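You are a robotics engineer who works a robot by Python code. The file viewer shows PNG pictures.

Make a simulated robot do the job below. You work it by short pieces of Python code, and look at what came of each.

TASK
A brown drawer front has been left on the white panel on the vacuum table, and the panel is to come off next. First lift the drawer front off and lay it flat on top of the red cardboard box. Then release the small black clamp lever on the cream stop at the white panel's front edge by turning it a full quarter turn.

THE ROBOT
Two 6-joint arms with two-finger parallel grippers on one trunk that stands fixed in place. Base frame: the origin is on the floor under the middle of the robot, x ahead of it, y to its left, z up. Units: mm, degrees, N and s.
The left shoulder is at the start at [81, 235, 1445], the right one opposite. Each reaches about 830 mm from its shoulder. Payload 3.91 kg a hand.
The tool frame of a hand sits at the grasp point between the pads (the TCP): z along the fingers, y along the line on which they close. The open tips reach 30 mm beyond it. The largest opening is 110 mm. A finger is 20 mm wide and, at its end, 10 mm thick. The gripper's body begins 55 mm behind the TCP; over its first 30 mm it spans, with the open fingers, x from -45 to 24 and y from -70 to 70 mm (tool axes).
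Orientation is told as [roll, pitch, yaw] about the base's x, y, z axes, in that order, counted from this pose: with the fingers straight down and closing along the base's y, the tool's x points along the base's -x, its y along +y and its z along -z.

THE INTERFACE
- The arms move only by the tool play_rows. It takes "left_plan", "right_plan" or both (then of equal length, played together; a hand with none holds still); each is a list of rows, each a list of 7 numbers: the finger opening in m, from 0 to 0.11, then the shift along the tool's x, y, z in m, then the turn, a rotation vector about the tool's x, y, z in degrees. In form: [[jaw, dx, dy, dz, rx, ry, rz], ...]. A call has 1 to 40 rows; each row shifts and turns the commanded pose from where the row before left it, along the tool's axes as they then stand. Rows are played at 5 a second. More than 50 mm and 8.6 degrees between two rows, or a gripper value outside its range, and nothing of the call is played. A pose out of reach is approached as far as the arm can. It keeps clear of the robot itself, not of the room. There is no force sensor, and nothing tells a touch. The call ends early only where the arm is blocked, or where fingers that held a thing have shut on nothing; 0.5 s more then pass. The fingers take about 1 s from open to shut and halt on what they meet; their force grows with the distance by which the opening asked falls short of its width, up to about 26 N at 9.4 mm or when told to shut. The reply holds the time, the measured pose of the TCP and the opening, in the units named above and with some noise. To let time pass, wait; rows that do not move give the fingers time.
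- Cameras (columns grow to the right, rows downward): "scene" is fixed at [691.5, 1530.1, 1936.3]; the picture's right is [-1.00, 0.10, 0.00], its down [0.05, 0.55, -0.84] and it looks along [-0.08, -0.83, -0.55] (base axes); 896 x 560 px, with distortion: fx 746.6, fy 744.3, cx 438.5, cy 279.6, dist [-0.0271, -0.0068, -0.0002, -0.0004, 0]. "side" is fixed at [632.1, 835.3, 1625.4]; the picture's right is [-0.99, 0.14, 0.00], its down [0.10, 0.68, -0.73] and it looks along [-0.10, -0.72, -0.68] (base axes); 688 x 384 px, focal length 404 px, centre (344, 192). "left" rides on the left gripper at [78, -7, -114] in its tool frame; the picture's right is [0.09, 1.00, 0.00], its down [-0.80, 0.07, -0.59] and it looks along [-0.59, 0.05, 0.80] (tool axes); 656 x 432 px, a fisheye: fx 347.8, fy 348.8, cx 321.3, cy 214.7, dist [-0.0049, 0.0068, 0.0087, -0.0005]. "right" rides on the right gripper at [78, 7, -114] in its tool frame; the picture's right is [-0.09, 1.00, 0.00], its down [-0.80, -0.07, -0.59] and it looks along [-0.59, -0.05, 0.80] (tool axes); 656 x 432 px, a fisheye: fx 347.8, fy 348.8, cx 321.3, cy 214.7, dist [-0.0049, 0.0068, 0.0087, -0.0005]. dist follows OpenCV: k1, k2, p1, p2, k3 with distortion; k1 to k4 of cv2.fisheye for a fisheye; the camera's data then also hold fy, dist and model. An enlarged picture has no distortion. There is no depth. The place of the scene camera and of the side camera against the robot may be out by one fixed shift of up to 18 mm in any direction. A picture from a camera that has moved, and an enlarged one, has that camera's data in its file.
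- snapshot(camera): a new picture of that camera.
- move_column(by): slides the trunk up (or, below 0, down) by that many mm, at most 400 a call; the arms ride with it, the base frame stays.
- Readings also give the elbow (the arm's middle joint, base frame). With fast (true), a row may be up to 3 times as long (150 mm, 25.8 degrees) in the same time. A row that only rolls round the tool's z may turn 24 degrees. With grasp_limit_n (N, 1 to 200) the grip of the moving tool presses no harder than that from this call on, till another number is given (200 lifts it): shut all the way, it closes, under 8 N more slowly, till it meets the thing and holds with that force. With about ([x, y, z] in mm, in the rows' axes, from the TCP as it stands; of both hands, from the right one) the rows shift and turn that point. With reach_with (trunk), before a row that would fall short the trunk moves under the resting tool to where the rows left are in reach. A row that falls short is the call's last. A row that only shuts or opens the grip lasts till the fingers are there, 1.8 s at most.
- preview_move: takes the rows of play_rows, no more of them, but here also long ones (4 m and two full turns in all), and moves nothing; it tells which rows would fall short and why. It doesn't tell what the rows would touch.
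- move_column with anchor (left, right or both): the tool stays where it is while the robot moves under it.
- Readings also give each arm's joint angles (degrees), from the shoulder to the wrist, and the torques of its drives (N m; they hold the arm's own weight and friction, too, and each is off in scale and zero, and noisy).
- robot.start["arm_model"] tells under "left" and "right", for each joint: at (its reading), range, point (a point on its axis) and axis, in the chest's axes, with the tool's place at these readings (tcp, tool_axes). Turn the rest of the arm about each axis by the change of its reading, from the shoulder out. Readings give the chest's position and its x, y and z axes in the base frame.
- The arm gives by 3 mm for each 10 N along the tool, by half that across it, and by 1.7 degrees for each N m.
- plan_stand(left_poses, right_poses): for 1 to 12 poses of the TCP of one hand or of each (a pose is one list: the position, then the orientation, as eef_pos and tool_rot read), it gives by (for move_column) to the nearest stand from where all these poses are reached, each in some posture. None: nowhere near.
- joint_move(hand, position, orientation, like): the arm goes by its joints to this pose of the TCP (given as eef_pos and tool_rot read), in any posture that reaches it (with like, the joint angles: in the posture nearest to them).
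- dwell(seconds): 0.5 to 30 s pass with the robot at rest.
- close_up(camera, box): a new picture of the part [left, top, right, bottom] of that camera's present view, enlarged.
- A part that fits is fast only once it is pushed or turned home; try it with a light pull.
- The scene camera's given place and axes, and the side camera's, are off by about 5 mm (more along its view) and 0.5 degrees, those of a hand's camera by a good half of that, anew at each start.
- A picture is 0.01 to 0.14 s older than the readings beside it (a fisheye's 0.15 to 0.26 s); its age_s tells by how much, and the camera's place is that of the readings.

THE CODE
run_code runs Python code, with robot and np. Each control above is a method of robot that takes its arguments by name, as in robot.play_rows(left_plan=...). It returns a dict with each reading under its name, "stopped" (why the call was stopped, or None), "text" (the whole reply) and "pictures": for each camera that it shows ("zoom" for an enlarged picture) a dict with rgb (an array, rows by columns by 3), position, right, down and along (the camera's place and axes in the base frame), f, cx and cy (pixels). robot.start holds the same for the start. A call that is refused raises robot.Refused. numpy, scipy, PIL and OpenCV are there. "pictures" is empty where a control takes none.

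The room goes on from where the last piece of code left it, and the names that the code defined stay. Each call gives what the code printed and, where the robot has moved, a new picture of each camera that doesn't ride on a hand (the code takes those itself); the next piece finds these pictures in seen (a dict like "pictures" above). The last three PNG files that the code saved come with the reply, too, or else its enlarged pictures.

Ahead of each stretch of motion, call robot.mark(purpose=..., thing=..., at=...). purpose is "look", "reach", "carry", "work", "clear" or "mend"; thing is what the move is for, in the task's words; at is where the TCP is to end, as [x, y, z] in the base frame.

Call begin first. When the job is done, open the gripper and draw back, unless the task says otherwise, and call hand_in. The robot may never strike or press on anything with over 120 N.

Request:
begin()

```text
The code runs in /workdir/runs/start0.
t: 0.0
left_eef_pos: [374.5, 469.3, 1281.6]
left_tool_rot: [-0.1, 0.0, 0.1]
left_width: 110.1
left_joint angles: [2.4, 94.3, 0.0, 117.4, 94.8, -90.0, 27.9]
left_joint torques: [6.23, 14.13, 0.03, 0.03, 0.03, -0.04, -0.03]
left_elbow: [101.5, 581.4, 1471.9]
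right_eef_pos: [598.3, 54.3, 1195.0]
right_tool_rot: [0.0, -0.1, -0.1]
right_width: 110.3
right_joint angles: [59.3, -20.0, 0.0, 59.7, -4.7, -116.1, 27.1]
right_joint torques: [14.43, -1.92, 0.5, 4.15, 0.1, -0.02, 0.14]
right_elbow: [353.0, -72.4, 1277.0]
trunk travel left (down, up): [-940.0, 0.0]
chest position: [5.4, 4.0, 1444.7]
chest axes: [[1.0, -0.0002, -0.0038], [0.0002, 1.0, -0.0028], [0.0038, 0.0028, 1.0]]
at 0 s; pictures: scene, side
```

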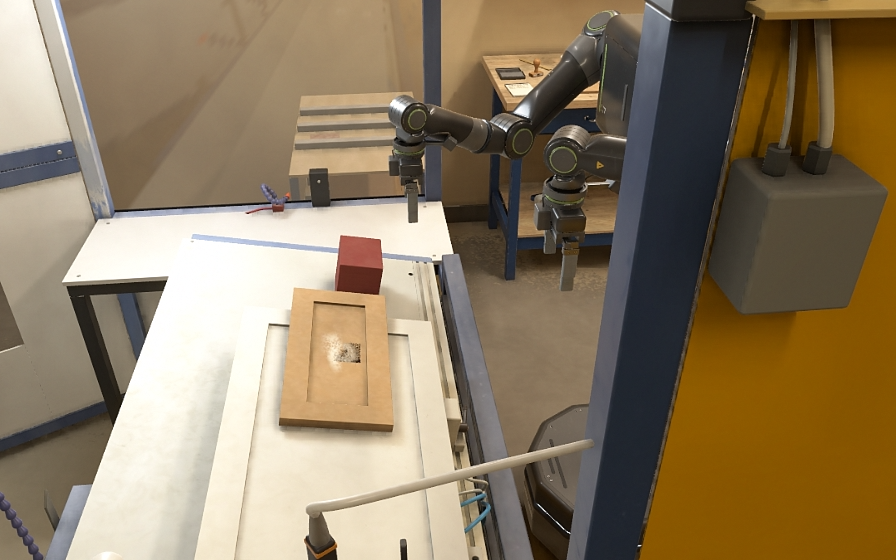

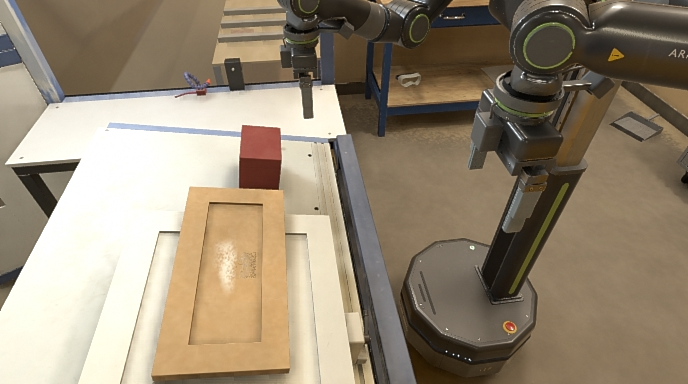

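```python
import numpy as np, json
from PIL import Image
print(robot.start.keys())
print(robot.start['arm_model'])
for k,v in robot.start['pictures'].items():
    print(k,{a:b for a,b in v.items() if a!='rgb'})
P={}
for c in ['left','right']:
    r=robot.snapshot(camera=c)
    p=r['pictures'][c]; P[c]=p
    print(c,{a:b for a,b in p.items() if a!='rgb'})
    Image.fromarray(p['rgb']).save(c+'0.png')
```

```text
dict_keys(['stopped', 'text', 't', 'left_eef_pos', 'left_tool_rot', 'left_width', 'left_joint angles', 'left_joint torques', 'left_elbow', 'right_eef_pos', 'right_tool_rot', 'right_width', 'right_joint angles', 'right_joint torques', 'right_elbow', 'trunk travel left (down, up)', 'chest position', 'chest axes', 'pictures', 'arm_model'])
{'left': {'at': [2.38, 94.32, 0.0, 117.36, 94.8, -90.01, 27.85], 'range': [[-66.0, 170.0], [-23.0, 147.0], [0.0, 0.0], [2.0, 144.0], [-164.0, 164.0], [-115.0, 115.0], [-172.0, 172.0]], 'point': [[74.5, 160.9, 0.9], [75.2, 230.9, 1.1], [76.0, 335.6, 9.4], [97.6, 579.6, 29.5], [189.0, 553.9, 31.5], [363.3, 461.7, 32.2], [363.6, 461.9, -22.8]], 'axis': [[0.0009, -0.9682, -0.2501], [0.999, -0.0104, 0.0441], [0.0, 0.0, 0.0], [0.0448, 0.078, -0.996], [-0.8841, 0.4674, -0.0031], [-0.4673, -0.8841, -0.0062], [-0.0054, -0.0041, 1.0]], 'slides': [False, False, False, False, False, False, False], 'tcp': [364.4, 462.5, -157.8], 'tool_axes': [[-1.0, 0.0002, -0.0054], [0.0002, 1.0, 0.0041], [0.0054, 0.0041, -1.0]]}, 'right': {'at': [59.28, -20.0, 0.0, 59.74, -4.7, -116.05, 27.15], 'range': [[-66.0, 170.0], [-23.0, 147.0], [0.0, 0.0], [2.0, 144.0], [-164.0, 164.0], [-115.0, 115.0], [-172.0, 172.0]], 'point': [[74.5, -169.1, 0.0], [89.4, -237.0, 8.1], [164.1, -190.4, -49.1], [348.7, -77.5, -165.7], [429.9, -34.4, -142.0], [587.1, 45.5, -53.8], [587.5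, 45.8, -108.8]], 'axis': [[-0.0009, -0.9696, 0.2447], [-0.5076, -0.2103, -0.8355], [0.0, 0.0, 0.0], [0.4851, -0.8712, -0.0754], [0.7973, 0.4052, 0.4474], [0.454, -0.891, -0.0021], [0.0072, 0.0061, -1.0]], 'slides': [False, False, False, False, False, False, False], 'tcp': [588.5, 46.7, -243.8], 'tool_axes': [[-1.0, 0.0026, -0.0072], [0.0025, 1.0, 0.0061], [0.0072, 0.0061, -1.0]]}}
scene {'position': array([ 691.5, 1530.1, 1936.3]), 'right': array([-0.9951,  0.0988,  0.    ]), 'down': array([ 0.0541,  0.5451, -0.8366]), 'along': array([-0.0826, -0.8325, -0.5478]), 'f': 746.6, 'cx': 438.5, 'cy': 279.6, 'fy': 744.3, 'dist': array([-0.0271, -0.0068, -0.0002, -0.0004,  0.    ]), 'model': 'radial', 'age_s': 0.034}
right {'position': array([ 519.2,   58.8, 1310.4]), 'right': array([0.0918, 0.9958, 0.0016]), 'down': array([ 0.8008, -0.0747,  0.5942]), 'along': array([ 0.5918, -0.0533, -0.8043]), 'f': 347.8, 'cx': 321.3, 'cy': 214.7, 'fy': 348.8, 'dist': array([-0.0049,  0.0068,  0.0087, -0.0005]), 'model': 'fisheye', 'age_s': 0.231}
left {'position': array([ 296.7,  462.3, 1394.1]), 'right': array([-8.830e-02,  9.961e-01, -3.000e-04]), 'down': array([0.8022, 0.0713, 0.5928]), 'along': array([ 0.5905,  0.0521, -0.8054]), 'f': 347.8, 'cx': 321.3, 'cy': 214.7, 'fy': 348.8, 'dist': array([-0.0049,  0.0068,  0.0087, -0.0005]), 'model': 'fisheye', 'age_s': 0.168}
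side {'position': array([ 632.1,  835.3, 1625.4]), 'right': array([-0.99  ,  0.1414,  0.    ]), 'down': array([ 0.0968,  0.6777, -0.729 ]), 'along': array([-0.103 , -0.7217, -0.6845]), 'f': 403.7, 'cx': 344.0, 'cy': 192.0, 'age_s': 0.038}
left {'position': array([ 296.7,  462.3, 1394.1]), 'right': array([-8.830e-02,  9.961e-01, -3.000e-04]), 'down': array([0.8022, 0.0713, 0.5928]), 'along': array([ 0.5905,  0.0521, -0.8054]), 'f': 347.8, 'cx': 321.3, 'cy': 214.7, 'fy': 348.8, 'dist': array([-0.0049,  0.0068,  0.0087, -0.0005]), 'model': 'fisheye', 'age_s': 0.168}
right {'position': array([ 519.2,   58.8, 1310.4]), 'right': array([0.0918, 0.9958, 0.0016]), 'down': array([ 0.8008, -0.0747,  0.5942]), 'along': array([ 0.5918, -0.0533, -0.8043]), 'f': 347.8, 'cx': 321.3, 'cy': 214.7, 'fy': 348.8, 'dist': array([-0.0049,  0.0068,  0.0087, -0.0005]), 'model': 'fisheye', 'age_s': 0.231}
at 0 s; pictures: left0.png, right0.png
```

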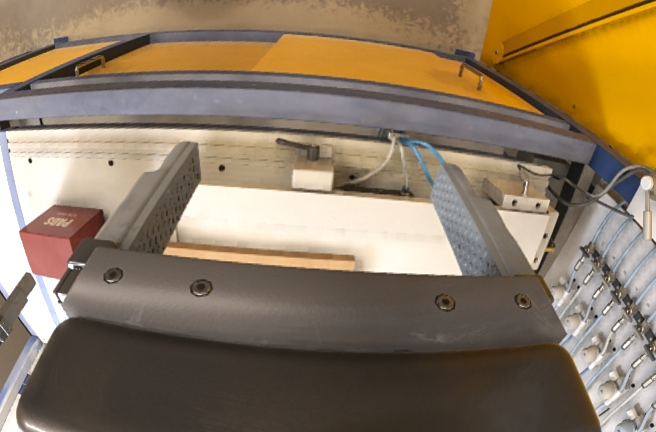

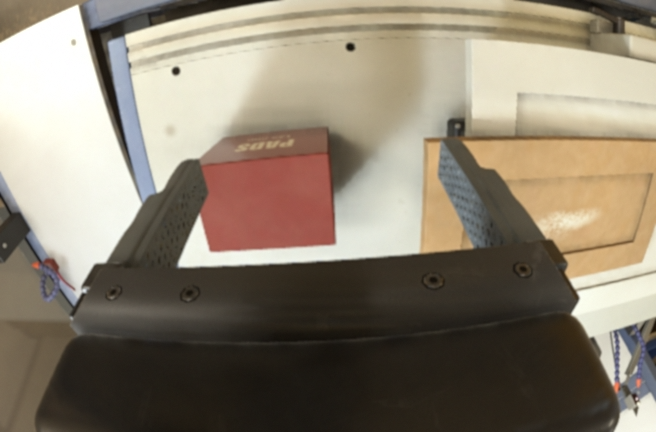

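```python
Z={}
def zoom(cam,box,name):
    r=robot.close_up(camera=cam,box=box)
    p=r['pictures']['zoom']; Z[name]=p
    Image.fromarray(p['rgb']).save(name+'.png')
    print(name,p['rgb'].shape,{a:b for a,b in p.items() if a!='rgb'})
    return p
zoom('scene',[250,220,480,450],'sc1')
zoom('side',[130,110,400,384],'sd1')
zoom('scene',[400,370,510,480],'sc2')
```

```text
sc1 (563, 896, 3) {'position': array([ 691.5, 1530.1, 1936.3]), 'right': array([-0.9951,  0.0988,  0.    ]), 'down': array([ 0.0541,  0.5451, -0.8366]), 'along': array([-0.0826, -0.8325, -0.5478]), 'f': 1817.4, 'cx': 627.4, 'cy': 145.7, 'age_s': 0.034}
sd1 (384, 688, 3) {'position': array([ 632.1,  835.3, 1625.4]), 'right': array([-0.99  ,  0.1414,  0.    ]), 'down': array([ 0.0968,  0.6777, -0.729 ]), 'along': array([-0.103 , -0.7217, -0.6845]), 'f': 565.7, 'cx': 454.7, 'cy': 114.9, 'age_s': 0.038}
sc2 (563, 896, 3) {'position': array([ 691.5, 1530.1, 1936.3]), 'right': array([-0.9951,  0.0988,  0.    ]), 'down': array([ 0.0541,  0.5451, -0.8366]), 'along': array([-0.0826, -0.8325, -0.5478]), 'f': 3794.8, 'cx': 363.8, 'cy': -461.1, 'age_s': 0.034}
at 0 s; pictures: sc1.png, sd1.png, sc2.png
```

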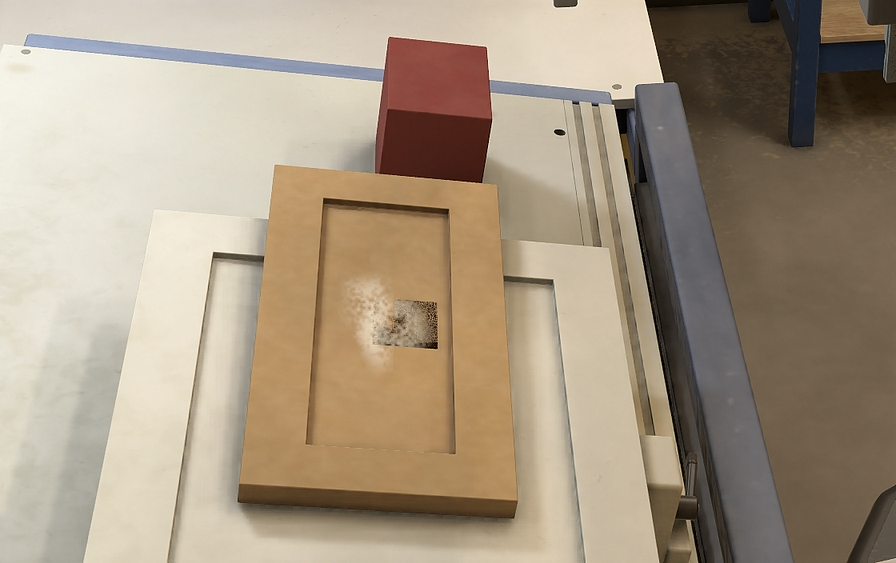

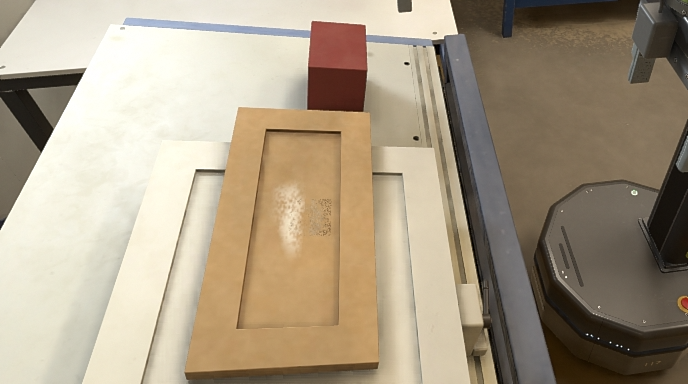

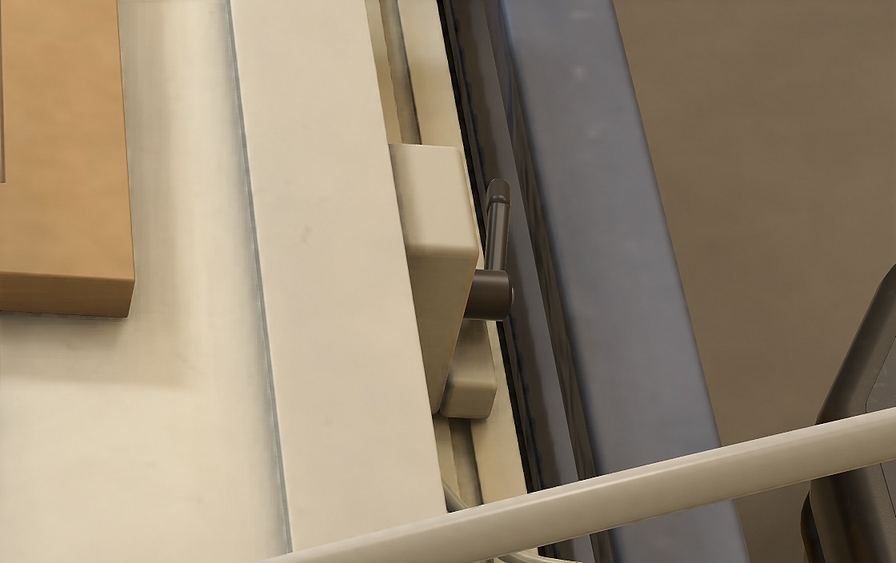

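```python
zoom('left',[255,115,365,205],'l1')
zoom('side',[320,295,400,375],'sd2')
zoom('right',[565,0,655,70],'r1')
```

```text
l1 (656, 656, 3) {'position': array([ 296.7,  462.3, 1394.1]), 'right': array([-8.830e-02,  9.961e-01, -3.000e-04]), 'down': array([0.8022, 0.0713, 0.5928]), 'along': array([ 0.5905,  0.0521, -0.8054]), 'f': 1997.7, 'cx': 396.1, 'cy': 652.7, 'age_s': 0.168}
sd2 (384, 688, 3) {'position': array([ 632.1,  835.3, 1625.4]), 'right': array([-0.99  ,  0.1414,  0.    ]), 'down': array([ 0.0968,  0.6777, -0.729 ]), 'along': array([-0.103 , -0.7217, -0.6845]), 'f': 1937.7, 'cx': 267.2, 'cy': -494.4, 'age_s': 0.038}
r1 (656, 656, 3) {'position': array([ 519.2,   58.8, 1310.4]), 'right': array([0.0918, 0.9958, 0.0016]), 'down': array([ 0.8008, -0.0747,  0.5942]), 'along': array([ 0.5918, -0.0533, -0.8043]), 'f': 801.1, 'cx': -727.7, 'cy': 987.1, 'age_s': 0.231}
at 0 s; pictures: l1.png, sd2.png, r1.png
```

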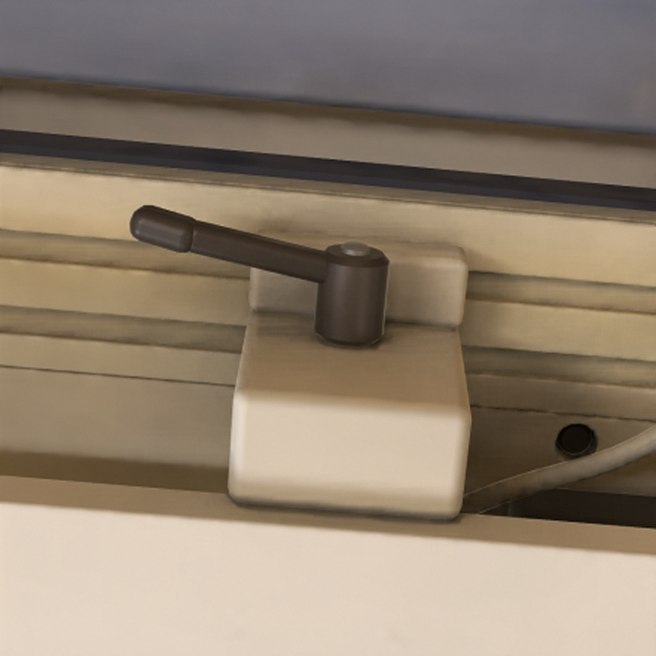

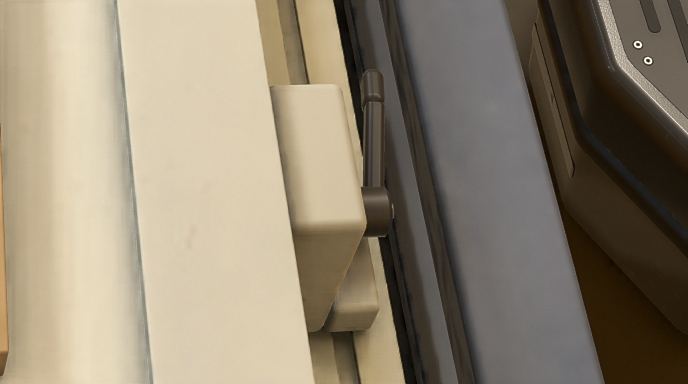

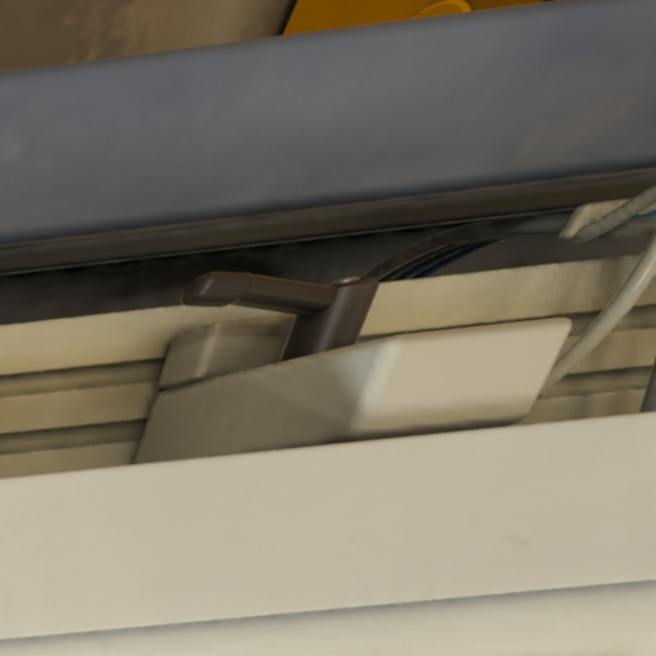

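```python
zoom('right',[180,100,380,270],'r2')
zoom('right',[400,30,656,300],'r3')
zoom('left',[0,150,400,300],'l2')
```

```text
r2 (656, 656, 3) {'position': array([ 519.2,   58.8, 1310.4]), 'right': array([0.0918, 0.9958, 0.0016]), 'down': array([ 0.8008, -0.0747,  0.5942]), 'along': array([ 0.5918, -0.0533, -0.8043]), 'f': 1049.5, 'cx': 470.2, 'cy': 429.4, 'age_s': 0.231}
r3 (656, 656, 3) {'position': array([ 519.2,   58.8, 1310.4]), 'right': array([0.0918, 0.9958, 0.0016]), 'down': array([ 0.8008, -0.0747,  0.5942]), 'along': array([ 0.5918, -0.0533, -0.8043]), 'f': 465.4, 'cx': -108.1, 'cy': 451.9, 'age_s': 0.231}
l2 (656, 656, 3) {'position': array([ 296.7,  462.3, 1394.1]), 'right': array([-8.830e-02,  9.961e-01, -3.000e-04]), 'down': array([0.8022, 0.0713, 0.5928]), 'along': array([ 0.5905,  0.0521, -0.8054]), 'f': 414.3, 'cx': 558.5, 'cy': 309.3, 'age_s': 0.168}
at 0 s; pictures: r2.png, r3.png, l2.png
```

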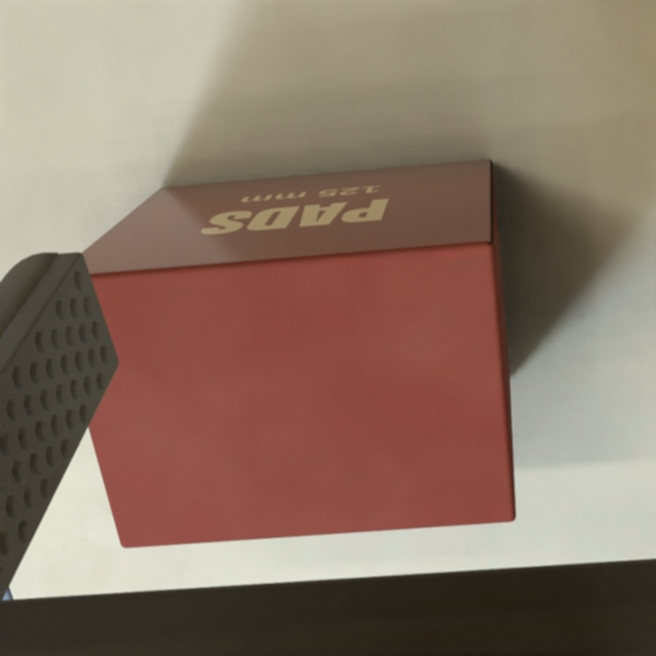

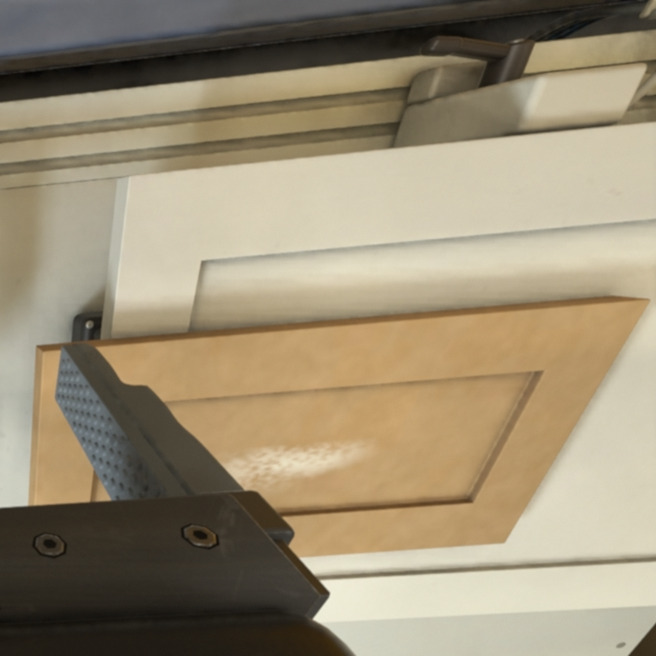

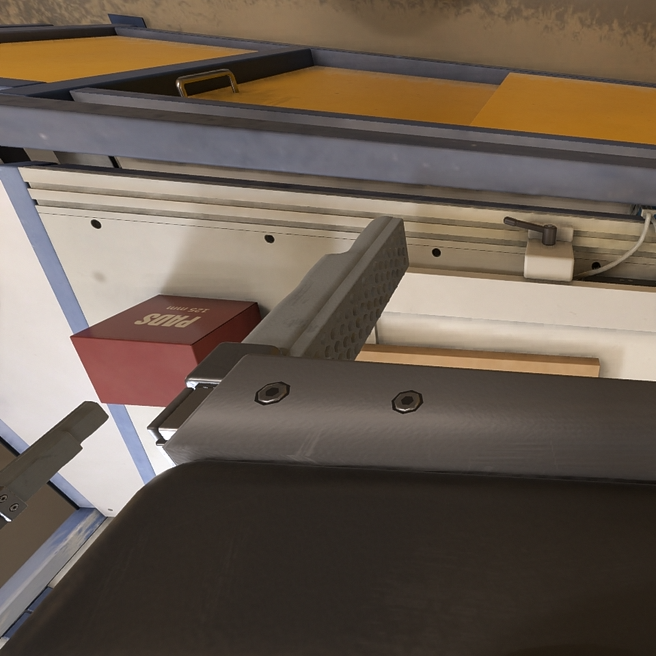

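```python
import cv2
def ray(p,u,v):
    f=p['f']; fy=p.get('fy',f)
    m=p.get('model')
    if m is None:
        x,y=(u-p['cx'])/f,(v-p['cy'])/fy
    else:
        K=np.array([[f,0,p['cx']],[0,fy,p['cy']],[0,0,1.]])
        pt=np.array([[[u,v]]],float)
        if m=='fisheye': x,y=cv2.fisheye.undistortPoints(pt,K,np.array(p['dist'],float))[0,0]
        else: x,y=cv2.undistortPoints(pt,K,np.array(p['dist'],float))[0,0]
    d=np.array(p['along'])+x*np.array(p['right'])+y*np.array(p['down'])
    return np.array(p['position'],float),d/np.linalg.norm(d)
def proj(p,X):
    X=np.atleast_2d(np.array(X,float))-p['position']
    c=np.stack([X@p['right'],X@p['down'],X@p['along']],1)
    f=p['f']; fy=p.get('fy',f); m=p.get('model')
    K=np.array([[f,0,p['cx']],[0,fy,p['cy']],[0,0,1.]])
    if m is None: return np.stack([f*c[:,0]/c[:,2]+p['cx'],fy*c[:,1]/c[:,2]+p['cy']],1)
    if m=='fisheye': return cv2.fisheye.projectPoints(c[None],np.zeros(3),np.zeros(3),K,np.array(p['dist'],float))[0][0]
    return cv2.projectPoints(c,np.zeros(3),np.zeros(3),K,np.array(p['dist'],float))[0][:,0]
def tri(obs,verbose=True,name=''):
    A=np.zeros((3,3));b=np.zeros(3);R=[]
    for n,u,v in obs:
        o,d=ray(Z[n],u,v); M=np.eye(3)-np.outer(d,d); A+=M;b+=M@o;R.append((o,d))
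    X=np.linalg.solve(A,b)
    res=[np.linalg.norm(np.cross(X-o,d)) for o,d in R]
    if verbose: print(name,X.round(1),np.round(res,1))
    return X
def atz(n,u,v,z):
    o,d=ray(Z[n],u,v); return o+d*(z-o[2])/d[2]
tri([('sc1',492,118),('sd1',367,70),('r2',493,242),('l2',191,344)],name='box top near-robot +y')
tri([('sc1',487,47),('sd1',365,25),('l2',71,336)],name='box top near-robot -y')
tri([('sc1',386,110),('sd1',308,67),('r2',515,519)],name='box top far +y')
tri([('sc1',389,37),('sd1',312,21),('r2',123,547),('l2',102,402)],name='box top far -y')
tri([('r2',491,159),('l2',258,303)],name='box bottom near +y')
tri([('r2',165,187),('l2',159,295)],name='box bottom near -y')
tri([('sc1',497,185),('sd1',370,113),('r3',41,350)],name='df top near -y')
tri([('sc1',275,165),('sd1',238,107)],name='df top far -y')
tri([('sc1',517,501),('sd1',378,363),('r3',648,299)],name='df top near +y')
tri([('sc1',238,484),('sd1',185,373),('r3',505,541)],name='df top far +y')
tri([('sc1',609,248),('sd1',433,148),('r3',129,177)],name='panel top near -y')
tri([('sc1',153,210),('sd1',161,141)],name='panel top far -y')
tri([('sc2',498,186),('sd2',372,76),('l1',143,222),('r1',195,292)],name='lever tip')
tri([('sc2',513,295),('sd2',393,211),('l1',353,249),('r1',347,281)],name='lever screw')
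```

```text
box top near-robot +y [ 672.6   48.8 1006.5] [4.8 1.9 4.7 7.2]
box top near-robot -y [ 675.3 -102.3  999.5] [5.3 0.7 5.4]
box top far +y [ 773.6   51.5 1022.4] [3.4 3.9 0.8]
box top far -y [ 772.8  -96.2 1021.4] [6.2 0.9 2.3 7. ]
box bottom near +y [687.  53. 898.] [1. 1.]
box bottom near -y [684.9 -83.2 899.6] [0.1 0.1]
df top near -y [672.6 152.7 996.5] [2.7 3.1 3.4]
df top far -y [ 876.4  133.3 1019.8] [2.9 2.9]
df top near +y [674.9 559.9 995.4] [2.  4.3 4.8]
df top far +y [ 871.2  559.9 1032.5] [3.  4.  2.7]
panel top near -y [574.9 209.2 959.4] [2.8 3.9 5.5]
panel top far -y [ 977.2  198.7 1023.3] [3.3 3.3]
lever tip [525.3 418.3 896.7] [3.5 3.  3.7 6.1]
lever screw [527.7 476.2 894.8] [3.6 2.9 5.3 6.7]
at 0 s; pictures: none, as the robot has not moved
```

```python
zoom('scene',[268,365,408,450],'sc3')
zoom('scene',[260,270,410,360],'sc4')
zoom('side',[145,315,300,384],'sd3')
```

```text
sc3 (563, 896, 3) {'position': array([ 691.5, 1530.1, 1936.3]), 'right': array([-0.9951,  0.0988,  0.    ]), 'down': array([ 0.0541,  0.5451, -0.8366]), 'along': array([-0.0826, -0.8325, -0.5478]), 'f': 4764.5, 'cx': 1090.6, 'cy': -539.0, 'age_s': 0.034}
sc4 (563, 896, 3) {'position': array([ 691.5, 1530.1, 1936.3]), 'right': array([-0.9951,  0.0988,  0.    ]), 'down': array([ 0.0541,  0.5451, -0.8366]), 'along': array([-0.0826, -0.8325, -0.5478]), 'f': 4450.1, 'cx': 1065.8, 'cy': 69.6, 'age_s': 0.034}
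sd3 (384, 688, 3) {'position': array([ 632.1,  835.3, 1625.4]), 'right': array([-0.99  ,  0.1414,  0.    ]), 'down': array([ 0.0968,  0.6777, -0.729 ]), 'along': array([-0.103 , -0.7217, -0.6845]), 'f': 1791.8, 'cx': 883.3, 'cy': -468.2, 'age_s': 0.038}
at 0 s; pictures: sc3.png, sc4.png, sd3.png
```

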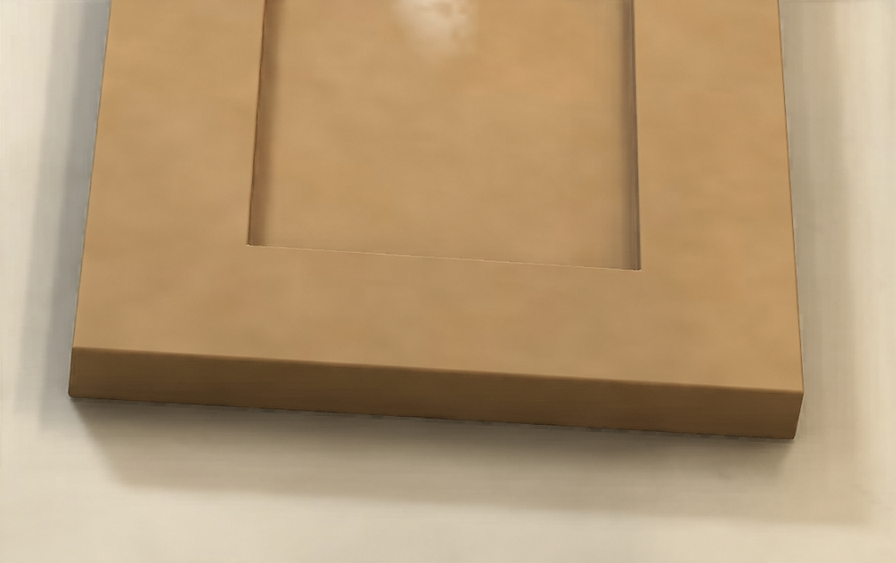

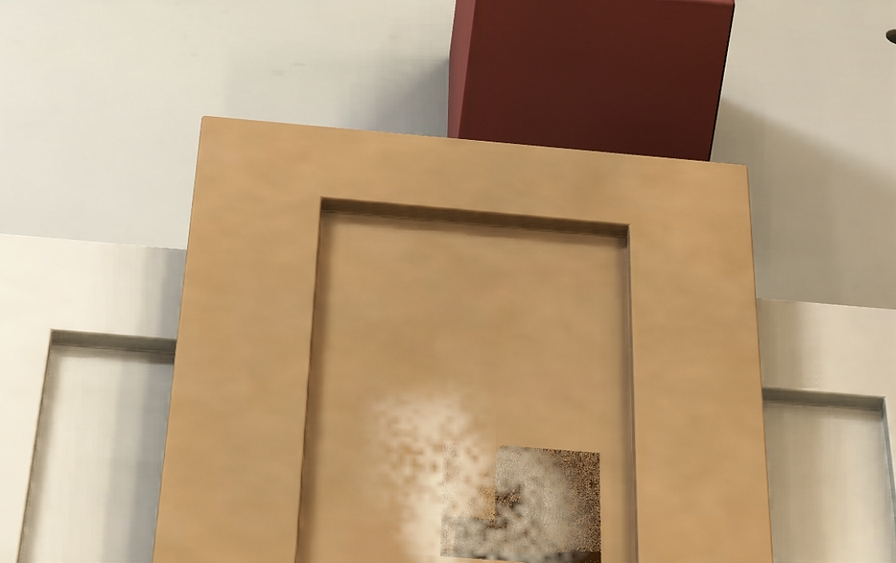

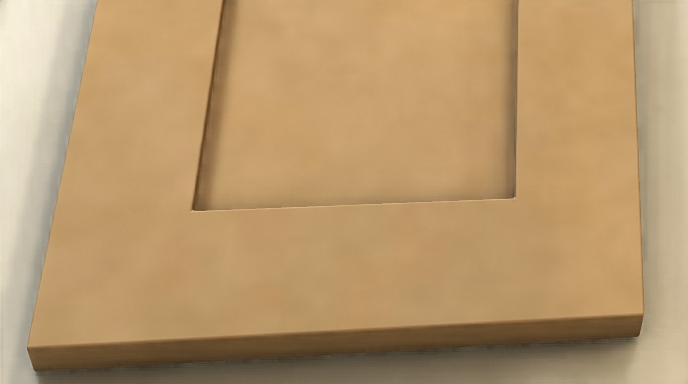

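```python
zoom('left',[280,215,380,285],'l3')
zoom('left',[150,180,260,270],'l4')
zoom('right',[410,85,540,200],'r4')
```

```text
l3 (656, 656, 3) {'position': array([ 296.7,  462.3, 1394.1]), 'right': array([-8.830e-02,  9.961e-01, -3.000e-04]), 'down': array([0.8022, 0.0713, 0.5928]), 'along': array([ 0.5905,  0.0521, -0.8054]), 'f': 2231.5, 'cx': 270.0, 'cy': 96.5, 'age_s': 0.168}
l4 (656, 656, 3) {'position': array([ 296.7,  462.3, 1394.1]), 'right': array([-8.830e-02,  9.961e-01, -3.000e-04]), 'down': array([0.8022, 0.0713, 0.5928]), 'along': array([ 0.5905,  0.0521, -0.8054]), 'f': 1803.8, 'cx': 977.4, 'cy': 268.6, 'age_s': 0.168}
r4 (656, 656, 3) {'position': array([ 519.2,   58.8, 1310.4]), 'right': array([0.0918, 0.9958, 0.0016]), 'down': array([ 0.8008, -0.0747,  0.5942]), 'along': array([ 0.5918, -0.0533, -0.8043]), 'f': 1288.0, 'cx': -336.2, 'cy': 649.2, 'age_s': 0.231}
at 0 s; pictures: l3.png, l4.png, r4.png
```

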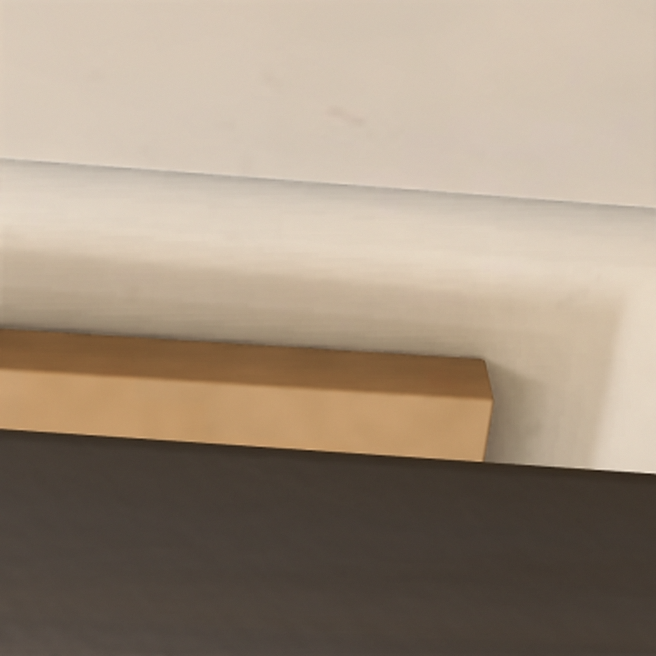

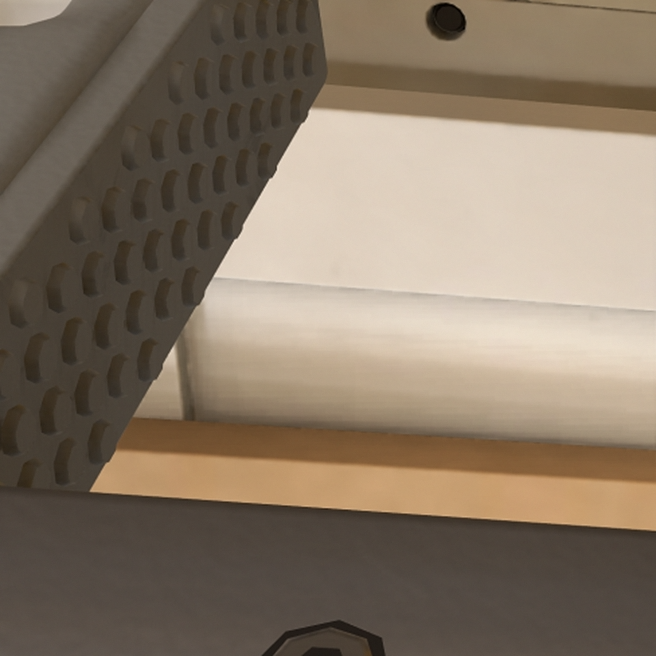

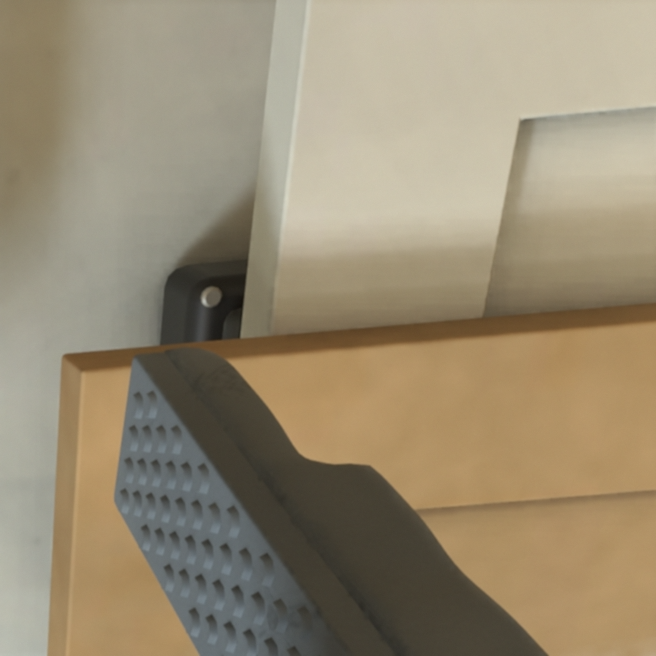

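```python
zoom('scene',[320,228,470,322],'sc5')
zoom('side',[170,115,345,225],'sd4')
zoom('right',[150,15,380,100],'r5')
```

```text
sc5 (563, 896, 3) {'position': array([ 691.5, 1530.1, 1936.3]), 'right': array([-0.9951,  0.0988,  0.    ]), 'down': array([ 0.0541,  0.5451, -0.8366]), 'along': array([-0.0826, -0.8325, -0.5478]), 'f': 4455.2, 'cx': 707.6, 'cy': 308.9, 'age_s': 0.034}
sd4 (384, 688, 3) {'position': array([ 632.1,  835.3, 1625.4]), 'right': array([-0.99  ,  0.1414,  0.    ]), 'down': array([ 0.0968,  0.6777, -0.729 ]), 'along': array([-0.103 , -0.7217, -0.6845]), 'f': 1409.2, 'cx': 646.0, 'cy': 268.8, 'age_s': 0.038}
r5 (656, 656, 3) {'position': array([ 519.2,   58.8, 1310.4]), 'right': array([0.0918, 0.9958, 0.0016]), 'down': array([ 0.8008, -0.0747,  0.5942]), 'along': array([ 0.5918, -0.0533, -0.8043]), 'f': 814.8, 'cx': 499.3, 'cy': 758.5, 'age_s': 0.231}
at 0 s; pictures: sc5.png, sd4.png, r5.png
```

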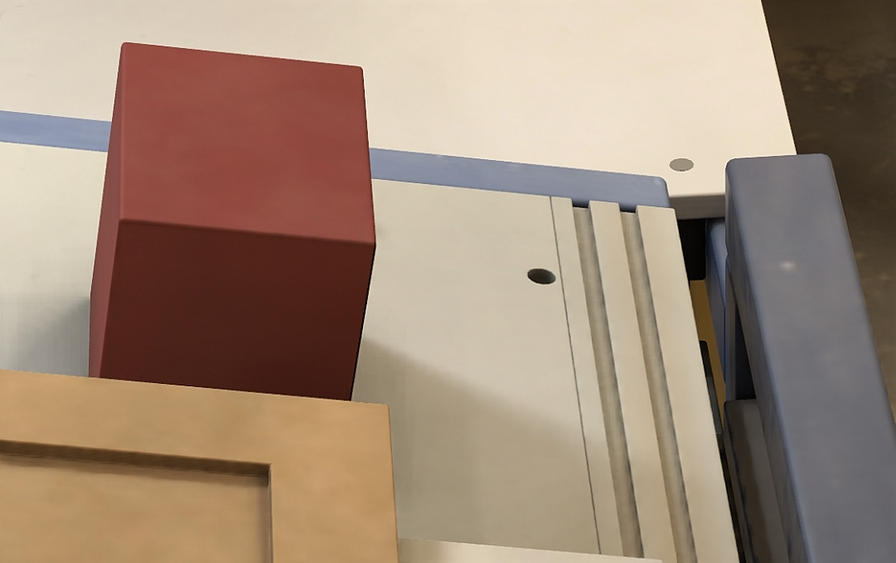

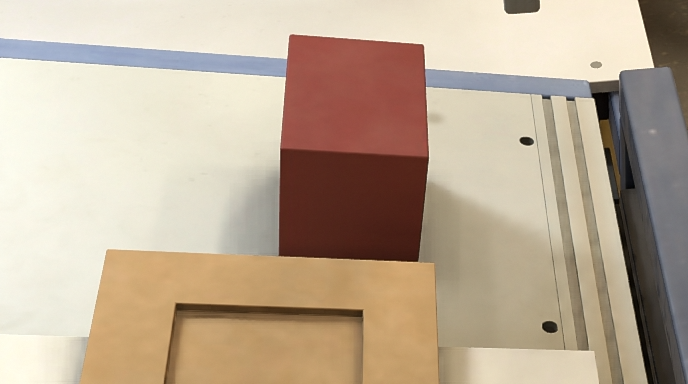

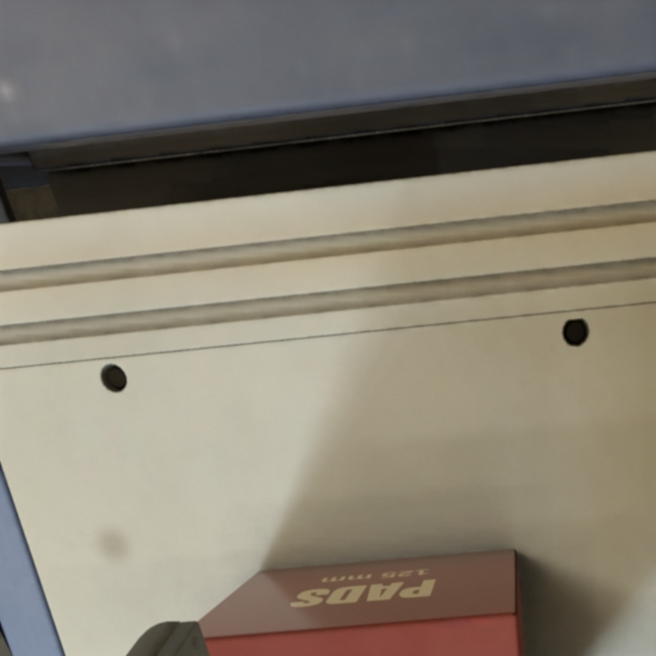

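```python
zoom('side',[450,60,590,245],'sd5')
zoom('scene',[370,90,450,230],'sc6')
zoom('scene',[520,160,610,300],'sc7')
```

```text
sd5 (384, 688, 3) {'position': array([ 632.1,  835.3, 1625.4]), 'right': array([-0.99  ,  0.1414,  0.    ]), 'down': array([ 0.0968,  0.6777, -0.729 ]), 'along': array([-0.103 , -0.7217, -0.6845]), 'f': 837.9, 'cx': -21.3, 'cy': 274.0, 'age_s': 0.038}
sc6 (563, 896, 3) {'position': array([ 691.5, 1530.1, 1936.3]), 'right': array([-0.9951,  0.0988,  0.    ]), 'down': array([ 0.0541,  0.5451, -0.8366]), 'along': array([-0.0826, -0.8325, -0.5478]), 'f': 2987.8, 'cx': 562.1, 'cy': 762.3, 'age_s': 0.034}
sc7 (563, 896, 3) {'position': array([ 691.5, 1530.1, 1936.3]), 'right': array([-0.9951,  0.0988,  0.    ]), 'down': array([ 0.0541,  0.5451, -0.8366]), 'along': array([-0.0826, -0.8325, -0.5478]), 'f': 2987.8, 'cx': -59.2, 'cy': 481.0, 'age_s': 0.034}
at 0 s; pictures: sd5.png, sc6.png, sc7.png
```

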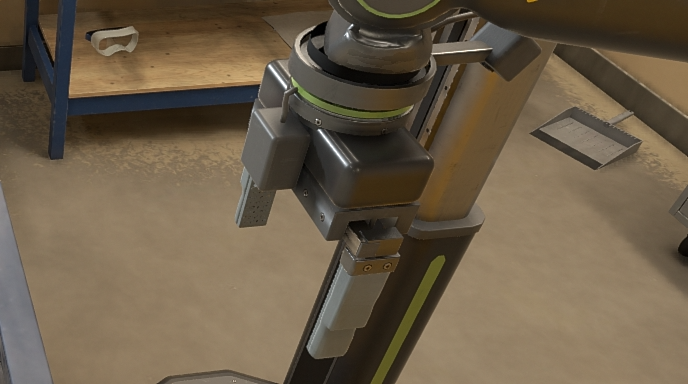

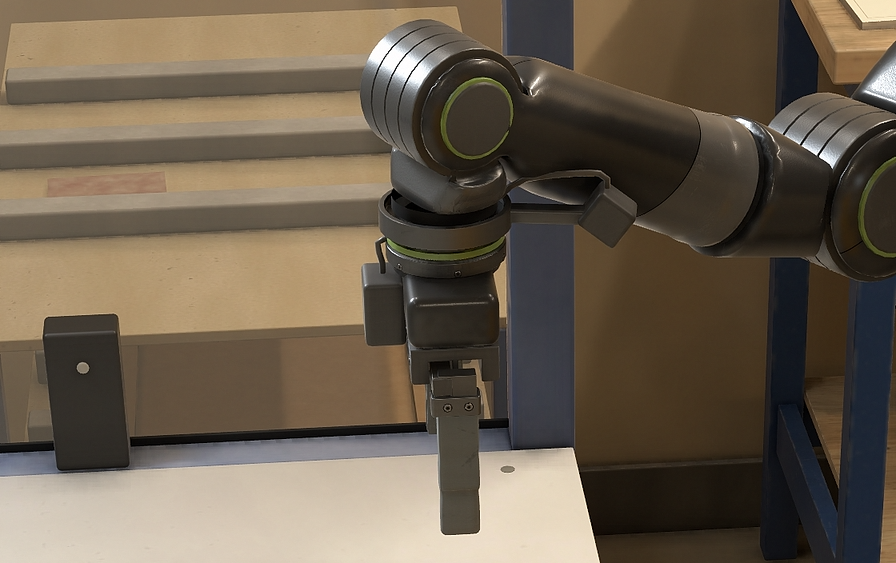

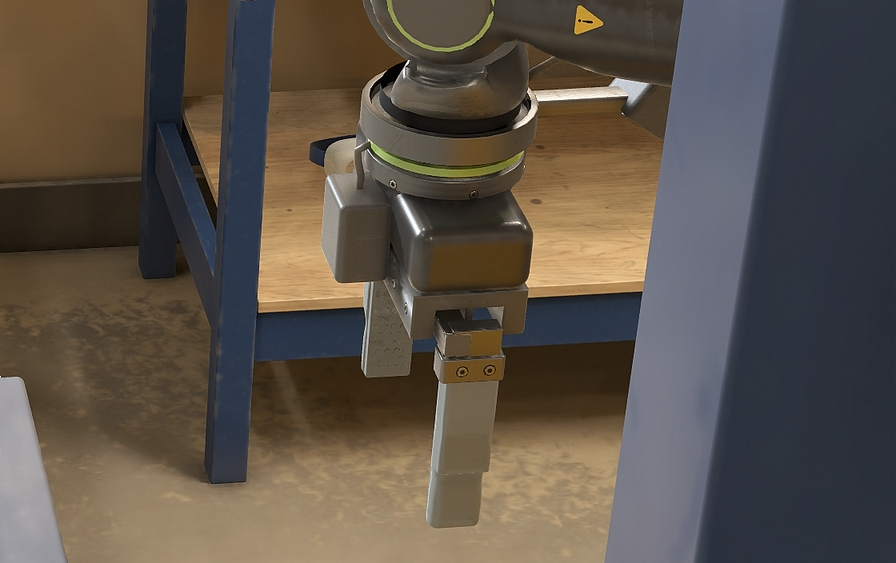

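```python
from scipy.optimize import least_squares
from scipy.spatial.transform import Rotation as Rot
OBS={
'box_n+':[('sc5',375,244),('sd4',428.5,156.5),('r2',493,242),('l2',191,344)],
'box_n-':[('sc5',362.5,66.5),('sd4',423.5,44),('l2',71,336)],
'box_f+':[('sc5',120,219),('sd4',280.5,149),('r2',513,520)],
'box_f-':[('sc5',123,42),('sd4',290,34.5),('r2',123,547),('l2',102,402)],
'boxb_n+':[('r2',491,159),('l2',258,303)],
'boxb_n-':[('r2',165,187),('l2',159,295)],
'df_n-':[('sc4',747,165),('sd4',435,263.5),('r4',79,369)],
'df_f-':[('sc4',202,116),('sd4',107,250)],
'df_n+':[('sc3',803,391),('sd3',643.5,315),('r3',648,299),('l3',493,400)],
'df_f+':[('sc3',72,347),('sd3',27,347),('r3',505,541)],
'dfb_n+':[('sc3',795,439),('sd3',639,337),('l3',485,359)],
'dfb_f+':[('sc3',68.5,396),('sd3',33,371)],
'dfi_n+':[('sc3',641,270),('sd3',515.5,198),('r3',543,371)],
'dfi_f+':[('sc3',247,245),('sd3',191,211),('r3',472,502)],
'dfi_n-':[('sc4',630,224),('sd4',363.5,310)],
'dfi_f-':[('sc4',320.5,197),('sd4',175,303)],
'p_n-':[('sc1',609,248),('sd4',594,351),('r3',129,177)],
'p_f-':[('sc1',153,210),('sd1',161,141)],
'pi_n-':[('sc4',885,397),('sd1',402.5,173),('r4',519,119)],
'pi_f-':[('sc4',50,329),('sd1',195,170)],
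'hole1':[('sc5',541.5,276),('sd4',526.5,141),('r5',114,378),('l2',96,224)],
'hole2':[('sd4',549.5,327),('r5',575,332),('l2',269.5,239)],
'screw':[('sc2',513,295),('sd2',393,211),('l1',353,249),('r1',347,281)],
'ltip':[('sc2',498.5,189),('sd2',372.5,79),('l1',148,223),('r1',205,290)],
'fL+':[('sc7',452,527),('sd5',325,358)],
'fL-':[('sc7',387,376),('sd5',252,226)],
'fR+':[('sc6',460,534)],
}
KNOWN={'fL+':[374.5,469.3+64,1251.6],'fL-':[374.5,414.3,1251.6],'fR+':[598.3,118.3,1165]}
def camof(n):
    return 'scene' if n.startswith('sc') else 'side' if n.startswith('sd') else 'left' if n[0]=='l' else 'right'
CAMS=['scene','side','left','right']
def corr(p,c):
    # c: shift (3, camera axes), rotvec deg (3, camera axes)
    Rm=np.stack([p['right'],p['down'],p['along']],1)
    q=dict(p); q['position']=np.array(p['position'])+Rm@c[:3]
    R2=Rm@Rot.from_rotvec(np.radians(c[3:6])).as_matrix()
    q['right'],q['down'],q['along']=R2.T
    return q
names=list(OBS)
X0=np.array([KNOWN[n] if n in KNOWN else tri(OBS[n],False) for n in names])
def unpack(x):
    C={c:x[6*i:6*i+6].copy() for i,c in enumerate(CAMS)}; sh=x[24:27]
    for c,n in (('scene','sc1'),('side','sd1')):
        p=Z[n];Rm=np.stack([p['right'],p['down'],p['along']],1); C[c][:3]+=Rm.T@sh
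    return C,dict(zip(names,x[27:].reshape(-1,3)))
def resid(x):
    C,X=unpack(x); r=[]
    for n in names:
        for im,u,v in OBS[n]:
            r+=list((proj(corr(Z[im],C[camof(im)]),X[n])[0]-[u,v])/1.3)
        if n in KNOWN: r+=list((X[n]-KNOWN[n])/1.2)
    r+=list(x[0:3]/4)+list(x[3:6]/0.35)+list(x[6:9]/4)+list(x[9:12]/0.35)
    r+=list(x[12:15]/2)+list(x[15:18]/0.22)+list(x[18:21]/2)+list(x[21:24]/0.22)+list(x[24:27]/9)
    return np.array(r)
s=least_squares(resid,np.r_[np.zeros(27),X0.ravel()],loss='soft_l1',f_scale=2)
C,X=unpack(s.x)
print(s.cost, s.x[:24].reshape(4,6).round(2), s.x[24:27].round(1))
for n in names:
    print(n,X[n].round(1),[ (proj(corr(Z[im],C[camof(im)]),X[n])[0]-[u,v]).round(1).tolist() for im,u,v in OBS[n]])
```

```text
18.59085927250507 [[-0.47 -0.33  0.46  0.13  0.13  0.42]
 [ 1.29 -0.6   0.13 -0.08  0.05 -0.15]
 [ 1.81 -0.43  0.74  0.15  0.14 -0.19]
 [-0.19 -0.41  3.57 -0.02  0.12  0.07]] [-4.8 -4.8  1.9]
box_n+ [ 666.4   53.2 1014.3] [[0.7, -0.3], [0.1, 0.8], [-0.3, 0.4], [0.9, 0.5]]
box_n- [ 666.1  -84.6 1014.7] [[-0.1, -0.0], [0.3, 0.5], [-0.4, 0.4]]
box_f+ [ 764.2   52.2 1031.9] [[-0.6, -0.1], [0.2, -0.5], [0.2, -0.5]]
box_f- [ 763.7  -86.5 1031.8] [[-0.6, -0.4], [0.1, -0.4], [0.2, -0.8], [-0.2, 0.4]]
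boxb_n+ [689.3  53.3 892.2] [[0.2, 0.3], [-0.4, -1.3]]
boxb_n- [687.5 -82.9 895.2] [[0.0, 0.0], [-0.1, -0.2]]
df_n- [ 666.2  151.3 1005. ] [[0.2, 0.4], [-0.1, -0.6], [0.0, 0.1]]
df_f- [ 862.6  153.  1042.8] [[0.1, 0.2], [-0.2, -0.2]]
df_n+ [669.7 553.  999.2] [[-0.1, 0.5], [-0.2, -0.4], [0.8, 0.6], [-0.3, -0.4]]
df_f+ [ 865.7  552.1 1035.9] [[1.0, -0.5], [-0.5, 0.8], [-1.1, 1.3]]
dfb_n+ [672.8 553.  981.5] [[-0.5, -0.3], [0.3, 0.1], [0.2, -0.3]]
dfb_f+ [ 869.2  551.9 1017.8] [[-0.4, -0.2], [0.5, 0.2]]
dfi_n+ [ 713.1  508.  1007.7] [[-0.4, 0.0], [-0.0, -0.2], [0.2, -1.1]]
dfi_f+ [ 821.9  507.6 1027.8] [[-0.3, 0.0], [0.2, -0.1], [0.2, -0.4]]
dfi_n- [ 710.2  199.  1015.1] [[-0.1, -0.0], [0.1, 0.1]]
dfi_f- [ 819.3  197.1 1034.1] [[-0.1, -0.1], [0.1, 0.1]]
p_n- [569.9 206.6 966.1] [[-0.3, 0.1], [-0.2, -0.1], [0.0, -0.3]]
p_f- [ 962.9  210.8 1041.9] [[-0.1, -0.1], [0.1, 0.1]]
pi_n- [623.3 261.2 976.4] [[0.2, 0.1], [0.1, -0.3], [-0.0, 0.2]]
pi_f- [ 908.9  265.5 1033.1] [[0.1, 0.1], [-0.3, -0.2]]
hole1 [ 591.3 -136.7  873. ] [[0.1, -0.1], [0.1, 0.1], [-0.1, 0.2], [0.2, -0.1]]
hole2 [591.9  90.  873.2] [[0.3, -0.1], [0.1, 0.3], [0.0, -0.5]]
screw [524.  474.2 900.3] [[-0.0, -0.9], [-1.3, -1.3], [2.2, -1.1], [-0.4, 0.3]]
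ltip [521.5 418.9 902.9] [[1.6, 0.9], [0.6, 1.5], [-1.7, 2.3], [-0.1, -0.7]]
fL+ [ 375.   533.8 1251.1] [[-0.2, 0.4], [0.5, -1.1]]
fL- [ 374.2  414.  1252.1] [[0.1, -0.2], [-0.4, 0.8]]
fR+ [ 597.8  117.7 1166.3] [[-0.2, 0.9]]
at 0 s; pictures: none, as the robot has not moved
```

```python
R0=np.diag([-1.,1,-1])
def rpy2R(r): return Rot.from_euler('xyz',r,degrees=True).as_matrix()@R0
def R2rpy(R): return Rot.from_matrix(R@R0).as_euler('xyz',degrees=True)
def unit(v): v=np.array(v,float); return v/np.linalg.norm(v)
def rv(ax,deg): return Rot.from_rotvec(unit(ax)*np.radians(deg)).as_matrix()
AM=robot.start['arm_model']
def fk(h,q,chest=None):
    m=AM[h]; R=np.eye(3); t=np.zeros(3); pts=[]
    for i in range(7):
        a=np.array(m['axis'][i]); p=np.array(m['point'][i]); pts.append(R@p+t)
        if not a.any(): continue
        Ri=rv(a,q[i]-m['at'][i]); t=t+R@(p-Ri@p); R=R@Ri
    Rc=np.array(robot.start['chest axes']).T; pc=np.array(robot.start['chest position']) if chest is None else chest
    return pc+Rc@(R@np.array(m['tcp'])+t), Rc@R@np.array(m['tool_axes']).T, [pc+Rc@p for p in pts]
def ik(h,p,R,q0,dz=0):
    idx=[0,1,3,4,5,6]; rg=np.array(AM[h]['range'])[idx]; ch=np.array(robot.start['chest position'])+[0,0,dz]
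    def f(x):
        q=np.zeros(7);q[idx]=x;pp,RR,_=fk(h,q,ch)
        return np.r_[pp-p,200*Rot.from_matrix(RR@R.T).as_rotvec()]
    s=least_squares(f,np.clip(np.array(q0)[idx],rg[:,0]+.01,rg[:,1]-.01),bounds=(rg[:,0],rg[:,1]))
    q=np.zeros(7);q[idx]=s.x
    return q,np.linalg.norm(s.fun),fk(h,q,ch)[2]
# drawer front frame
dc=np.mean([X[k] for k in ['df_n-','df_f-','df_n+','df_f+']],0)
dx=unit(X['df_f-']+X['df_f+']-X['df_n-']-X['df_n+']); dy=unit(X['df_f+']+X['df_n+']-X['df_n-']-X['df_f-'])
dn=unit(np.cross(dx,dy)); dx=np.cross(dy,dn)
print(dc,dx,dy,dn)
bc=np.mean([X[k] for k in ['box_n-','box_f-','box_n+','box_f+']],0); print('box',bc)
a=np.radians(10.5); ex=np.array([np.cos(a),0,np.sin(a)]); ey=np.array([0,1.,0]); en=np.cross(ex,ey)
g=dc-77.5*dx+24*dn
pl=bc-77.5*ex+42*en
for sgn in (1,-1):
    Rg=np.stack([sgn*dy,sgn*dx,-dn],1); print(sgn,R2rpy(Rg),np.linalg.det(Rg))
    for dz in (0,-60,-120,-200):
        q=robot.start['left_joint angles']
        for nm,p in (('g',g),('pl',pl),('lev',X['ltip']+22*en)):
            q,e,pts=ik('left',p,Rg,q,dz); print(dz,nm,p.round(),q.round(),round(e,1),'elbow',pts[3].round())
    print(robot.plan_stand(left_poses=[list(map(float,np.r_[p,R2rpy(Rg)])) for p in (g,pl,X['ltip']+22*en)])['text'])
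```

```text
[ 766.05654752  352.36575366 1020.72842931] [ 0.98241021 -0.00519179  0.18666338] [ 0.00827983  0.9998414  -0.0157675 ] [-0.18655191  0.0170357   0.98229739]
box [ 715.08539956  -16.43506971 1023.17552128]
1 [ 10.75948009  -0.90344886 -90.4744635 ] 0.9999999999999997
0 g [ 685.  353. 1030.] [ 47.  20.   0.  39.  20. -77. -96.] 0.0 elbow [ 363.  324. 1245.]
0 pl [ 631.  -16. 1050.] [ 48. -17.   0.  49. -11. -86. -68.] 0.0 elbow [ 328.  101. 1227.]
0 lev [517. 419. 924.] [ 16.  26.   0.  69.  28. -75. -96.] 0.0 elbow [ 196.  386. 1149.]
-60 g [ 685.  353. 1030.] [ 47.  22.   0.  50.  21. -88. -93.] 0.0 elbow [ 361.  335. 1189.]
-60 pl [ 631.  -16. 1050.] [ 50. -18.   0.  58. -10. -96. -69.] 0.0 elbow [ 334.   97. 1175.]
-60 lev [517. 419. 924.] [ 15.  30.   0.  80.  31. -85. -92.] 0.0 elbow [ 192.  406. 1099.]
-120 g [ 685.  353. 1030.] [ 50.  24.   0.  57.  23. -97. -91.] 0.0 elbow [ 369.  344. 1144.]
-120 pl [ 631.  -16. 1050.] [  54.  -17.    0.   63.   -9. -105.  -69.] 0.0 elbow [ 347.   94. 1132.]
-120 lev [517. 419. 924.] [ 16.  34.   0.  88.  35. -94. -87.] 0.0 elbow [ 197.  427. 1055.]
-200 g [ 685.  353. 1030.] [  55.   27.    0.   62.   25. -107.  -89.] 0.0 elbow [ 385.  352. 1097.]
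-200 pl [ 631.  -16. 1050.] [  61.  -16.    0.   67.   -5. -115.  -67.] 0.0 elbow [ 371.   94. 1087.]
-200 lev [517. 419. 924.] [  20.   40.    0.   96.   42. -104.  -81.] 0.0 elbow [ 213.  455. 1005.]
by: None
-1 [-10.75948009   0.90344886  89.5255365 ] 0.9999999999999997
0 g [ 685.  353. 1030.] [ 47.  20.   0.  39.  20. -77.  84.] 0.0 elbow [ 363.  324. 1246.]
0 pl [ 631.  -16. 1050.] [ 48. -17.   0.  49. -11. -85. 112.] 0.0 elbow [ 329.  101. 1227.]
0 lev [517. 419. 924.] [ 16.  26.   0.  69.  28. -75.  84.] 0.0 elbow [ 196.  386. 1149.]
-60 g [ 685.  353. 1030.] [ 47.  22.   0.  50.  21. -88.  87.] 0.0 elbow [ 361.  335. 1189.]
-60 pl [ 631.  -16. 1050.] [ 50. -18.   0.  58. -10. -96. 111.] 0.0 elbow [ 334.   97. 1176.]
-60 lev [517. 419. 924.] [ 15.  30.   0.  80.  31. -85.  88.] 0.0 elbow [ 192.  406. 1099.]
-120 g [ 685.  353. 1030.] [ 50.  24.   0.  57.  23. -97.  89.] 0.0 elbow [ 369.  344. 1144.]
-120 pl [ 631.  -16. 1050.] [  54.  -17.    0.   63.   -9. -105.  111.] 0.0 elbow [ 347.   94. 1132.]
-120 lev [517. 419. 924.] [ 16.  34.   0.  88.  35. -94.  93.] 0.0 elbow [ 197.  427. 1054.]
-200 g [ 685.  353. 1030.] [  55.   27.    0.   62.   25. -107.   91.] 0.0 elbow [ 385.  352. 1097.]
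-200 pl [ 631.  -16. 1050.] [  62.  -16.    0.   67.   -5. -115.  113.] 0.0 elbow [ 371.   94. 1087.]
-200 lev [517. 419. 924.] [  20.   40.    0.   96.   42. -104.   99.] 0.0 elbow [ 213.  455. 1005.]
by: None
at 0 s; pictures: scene, side
```

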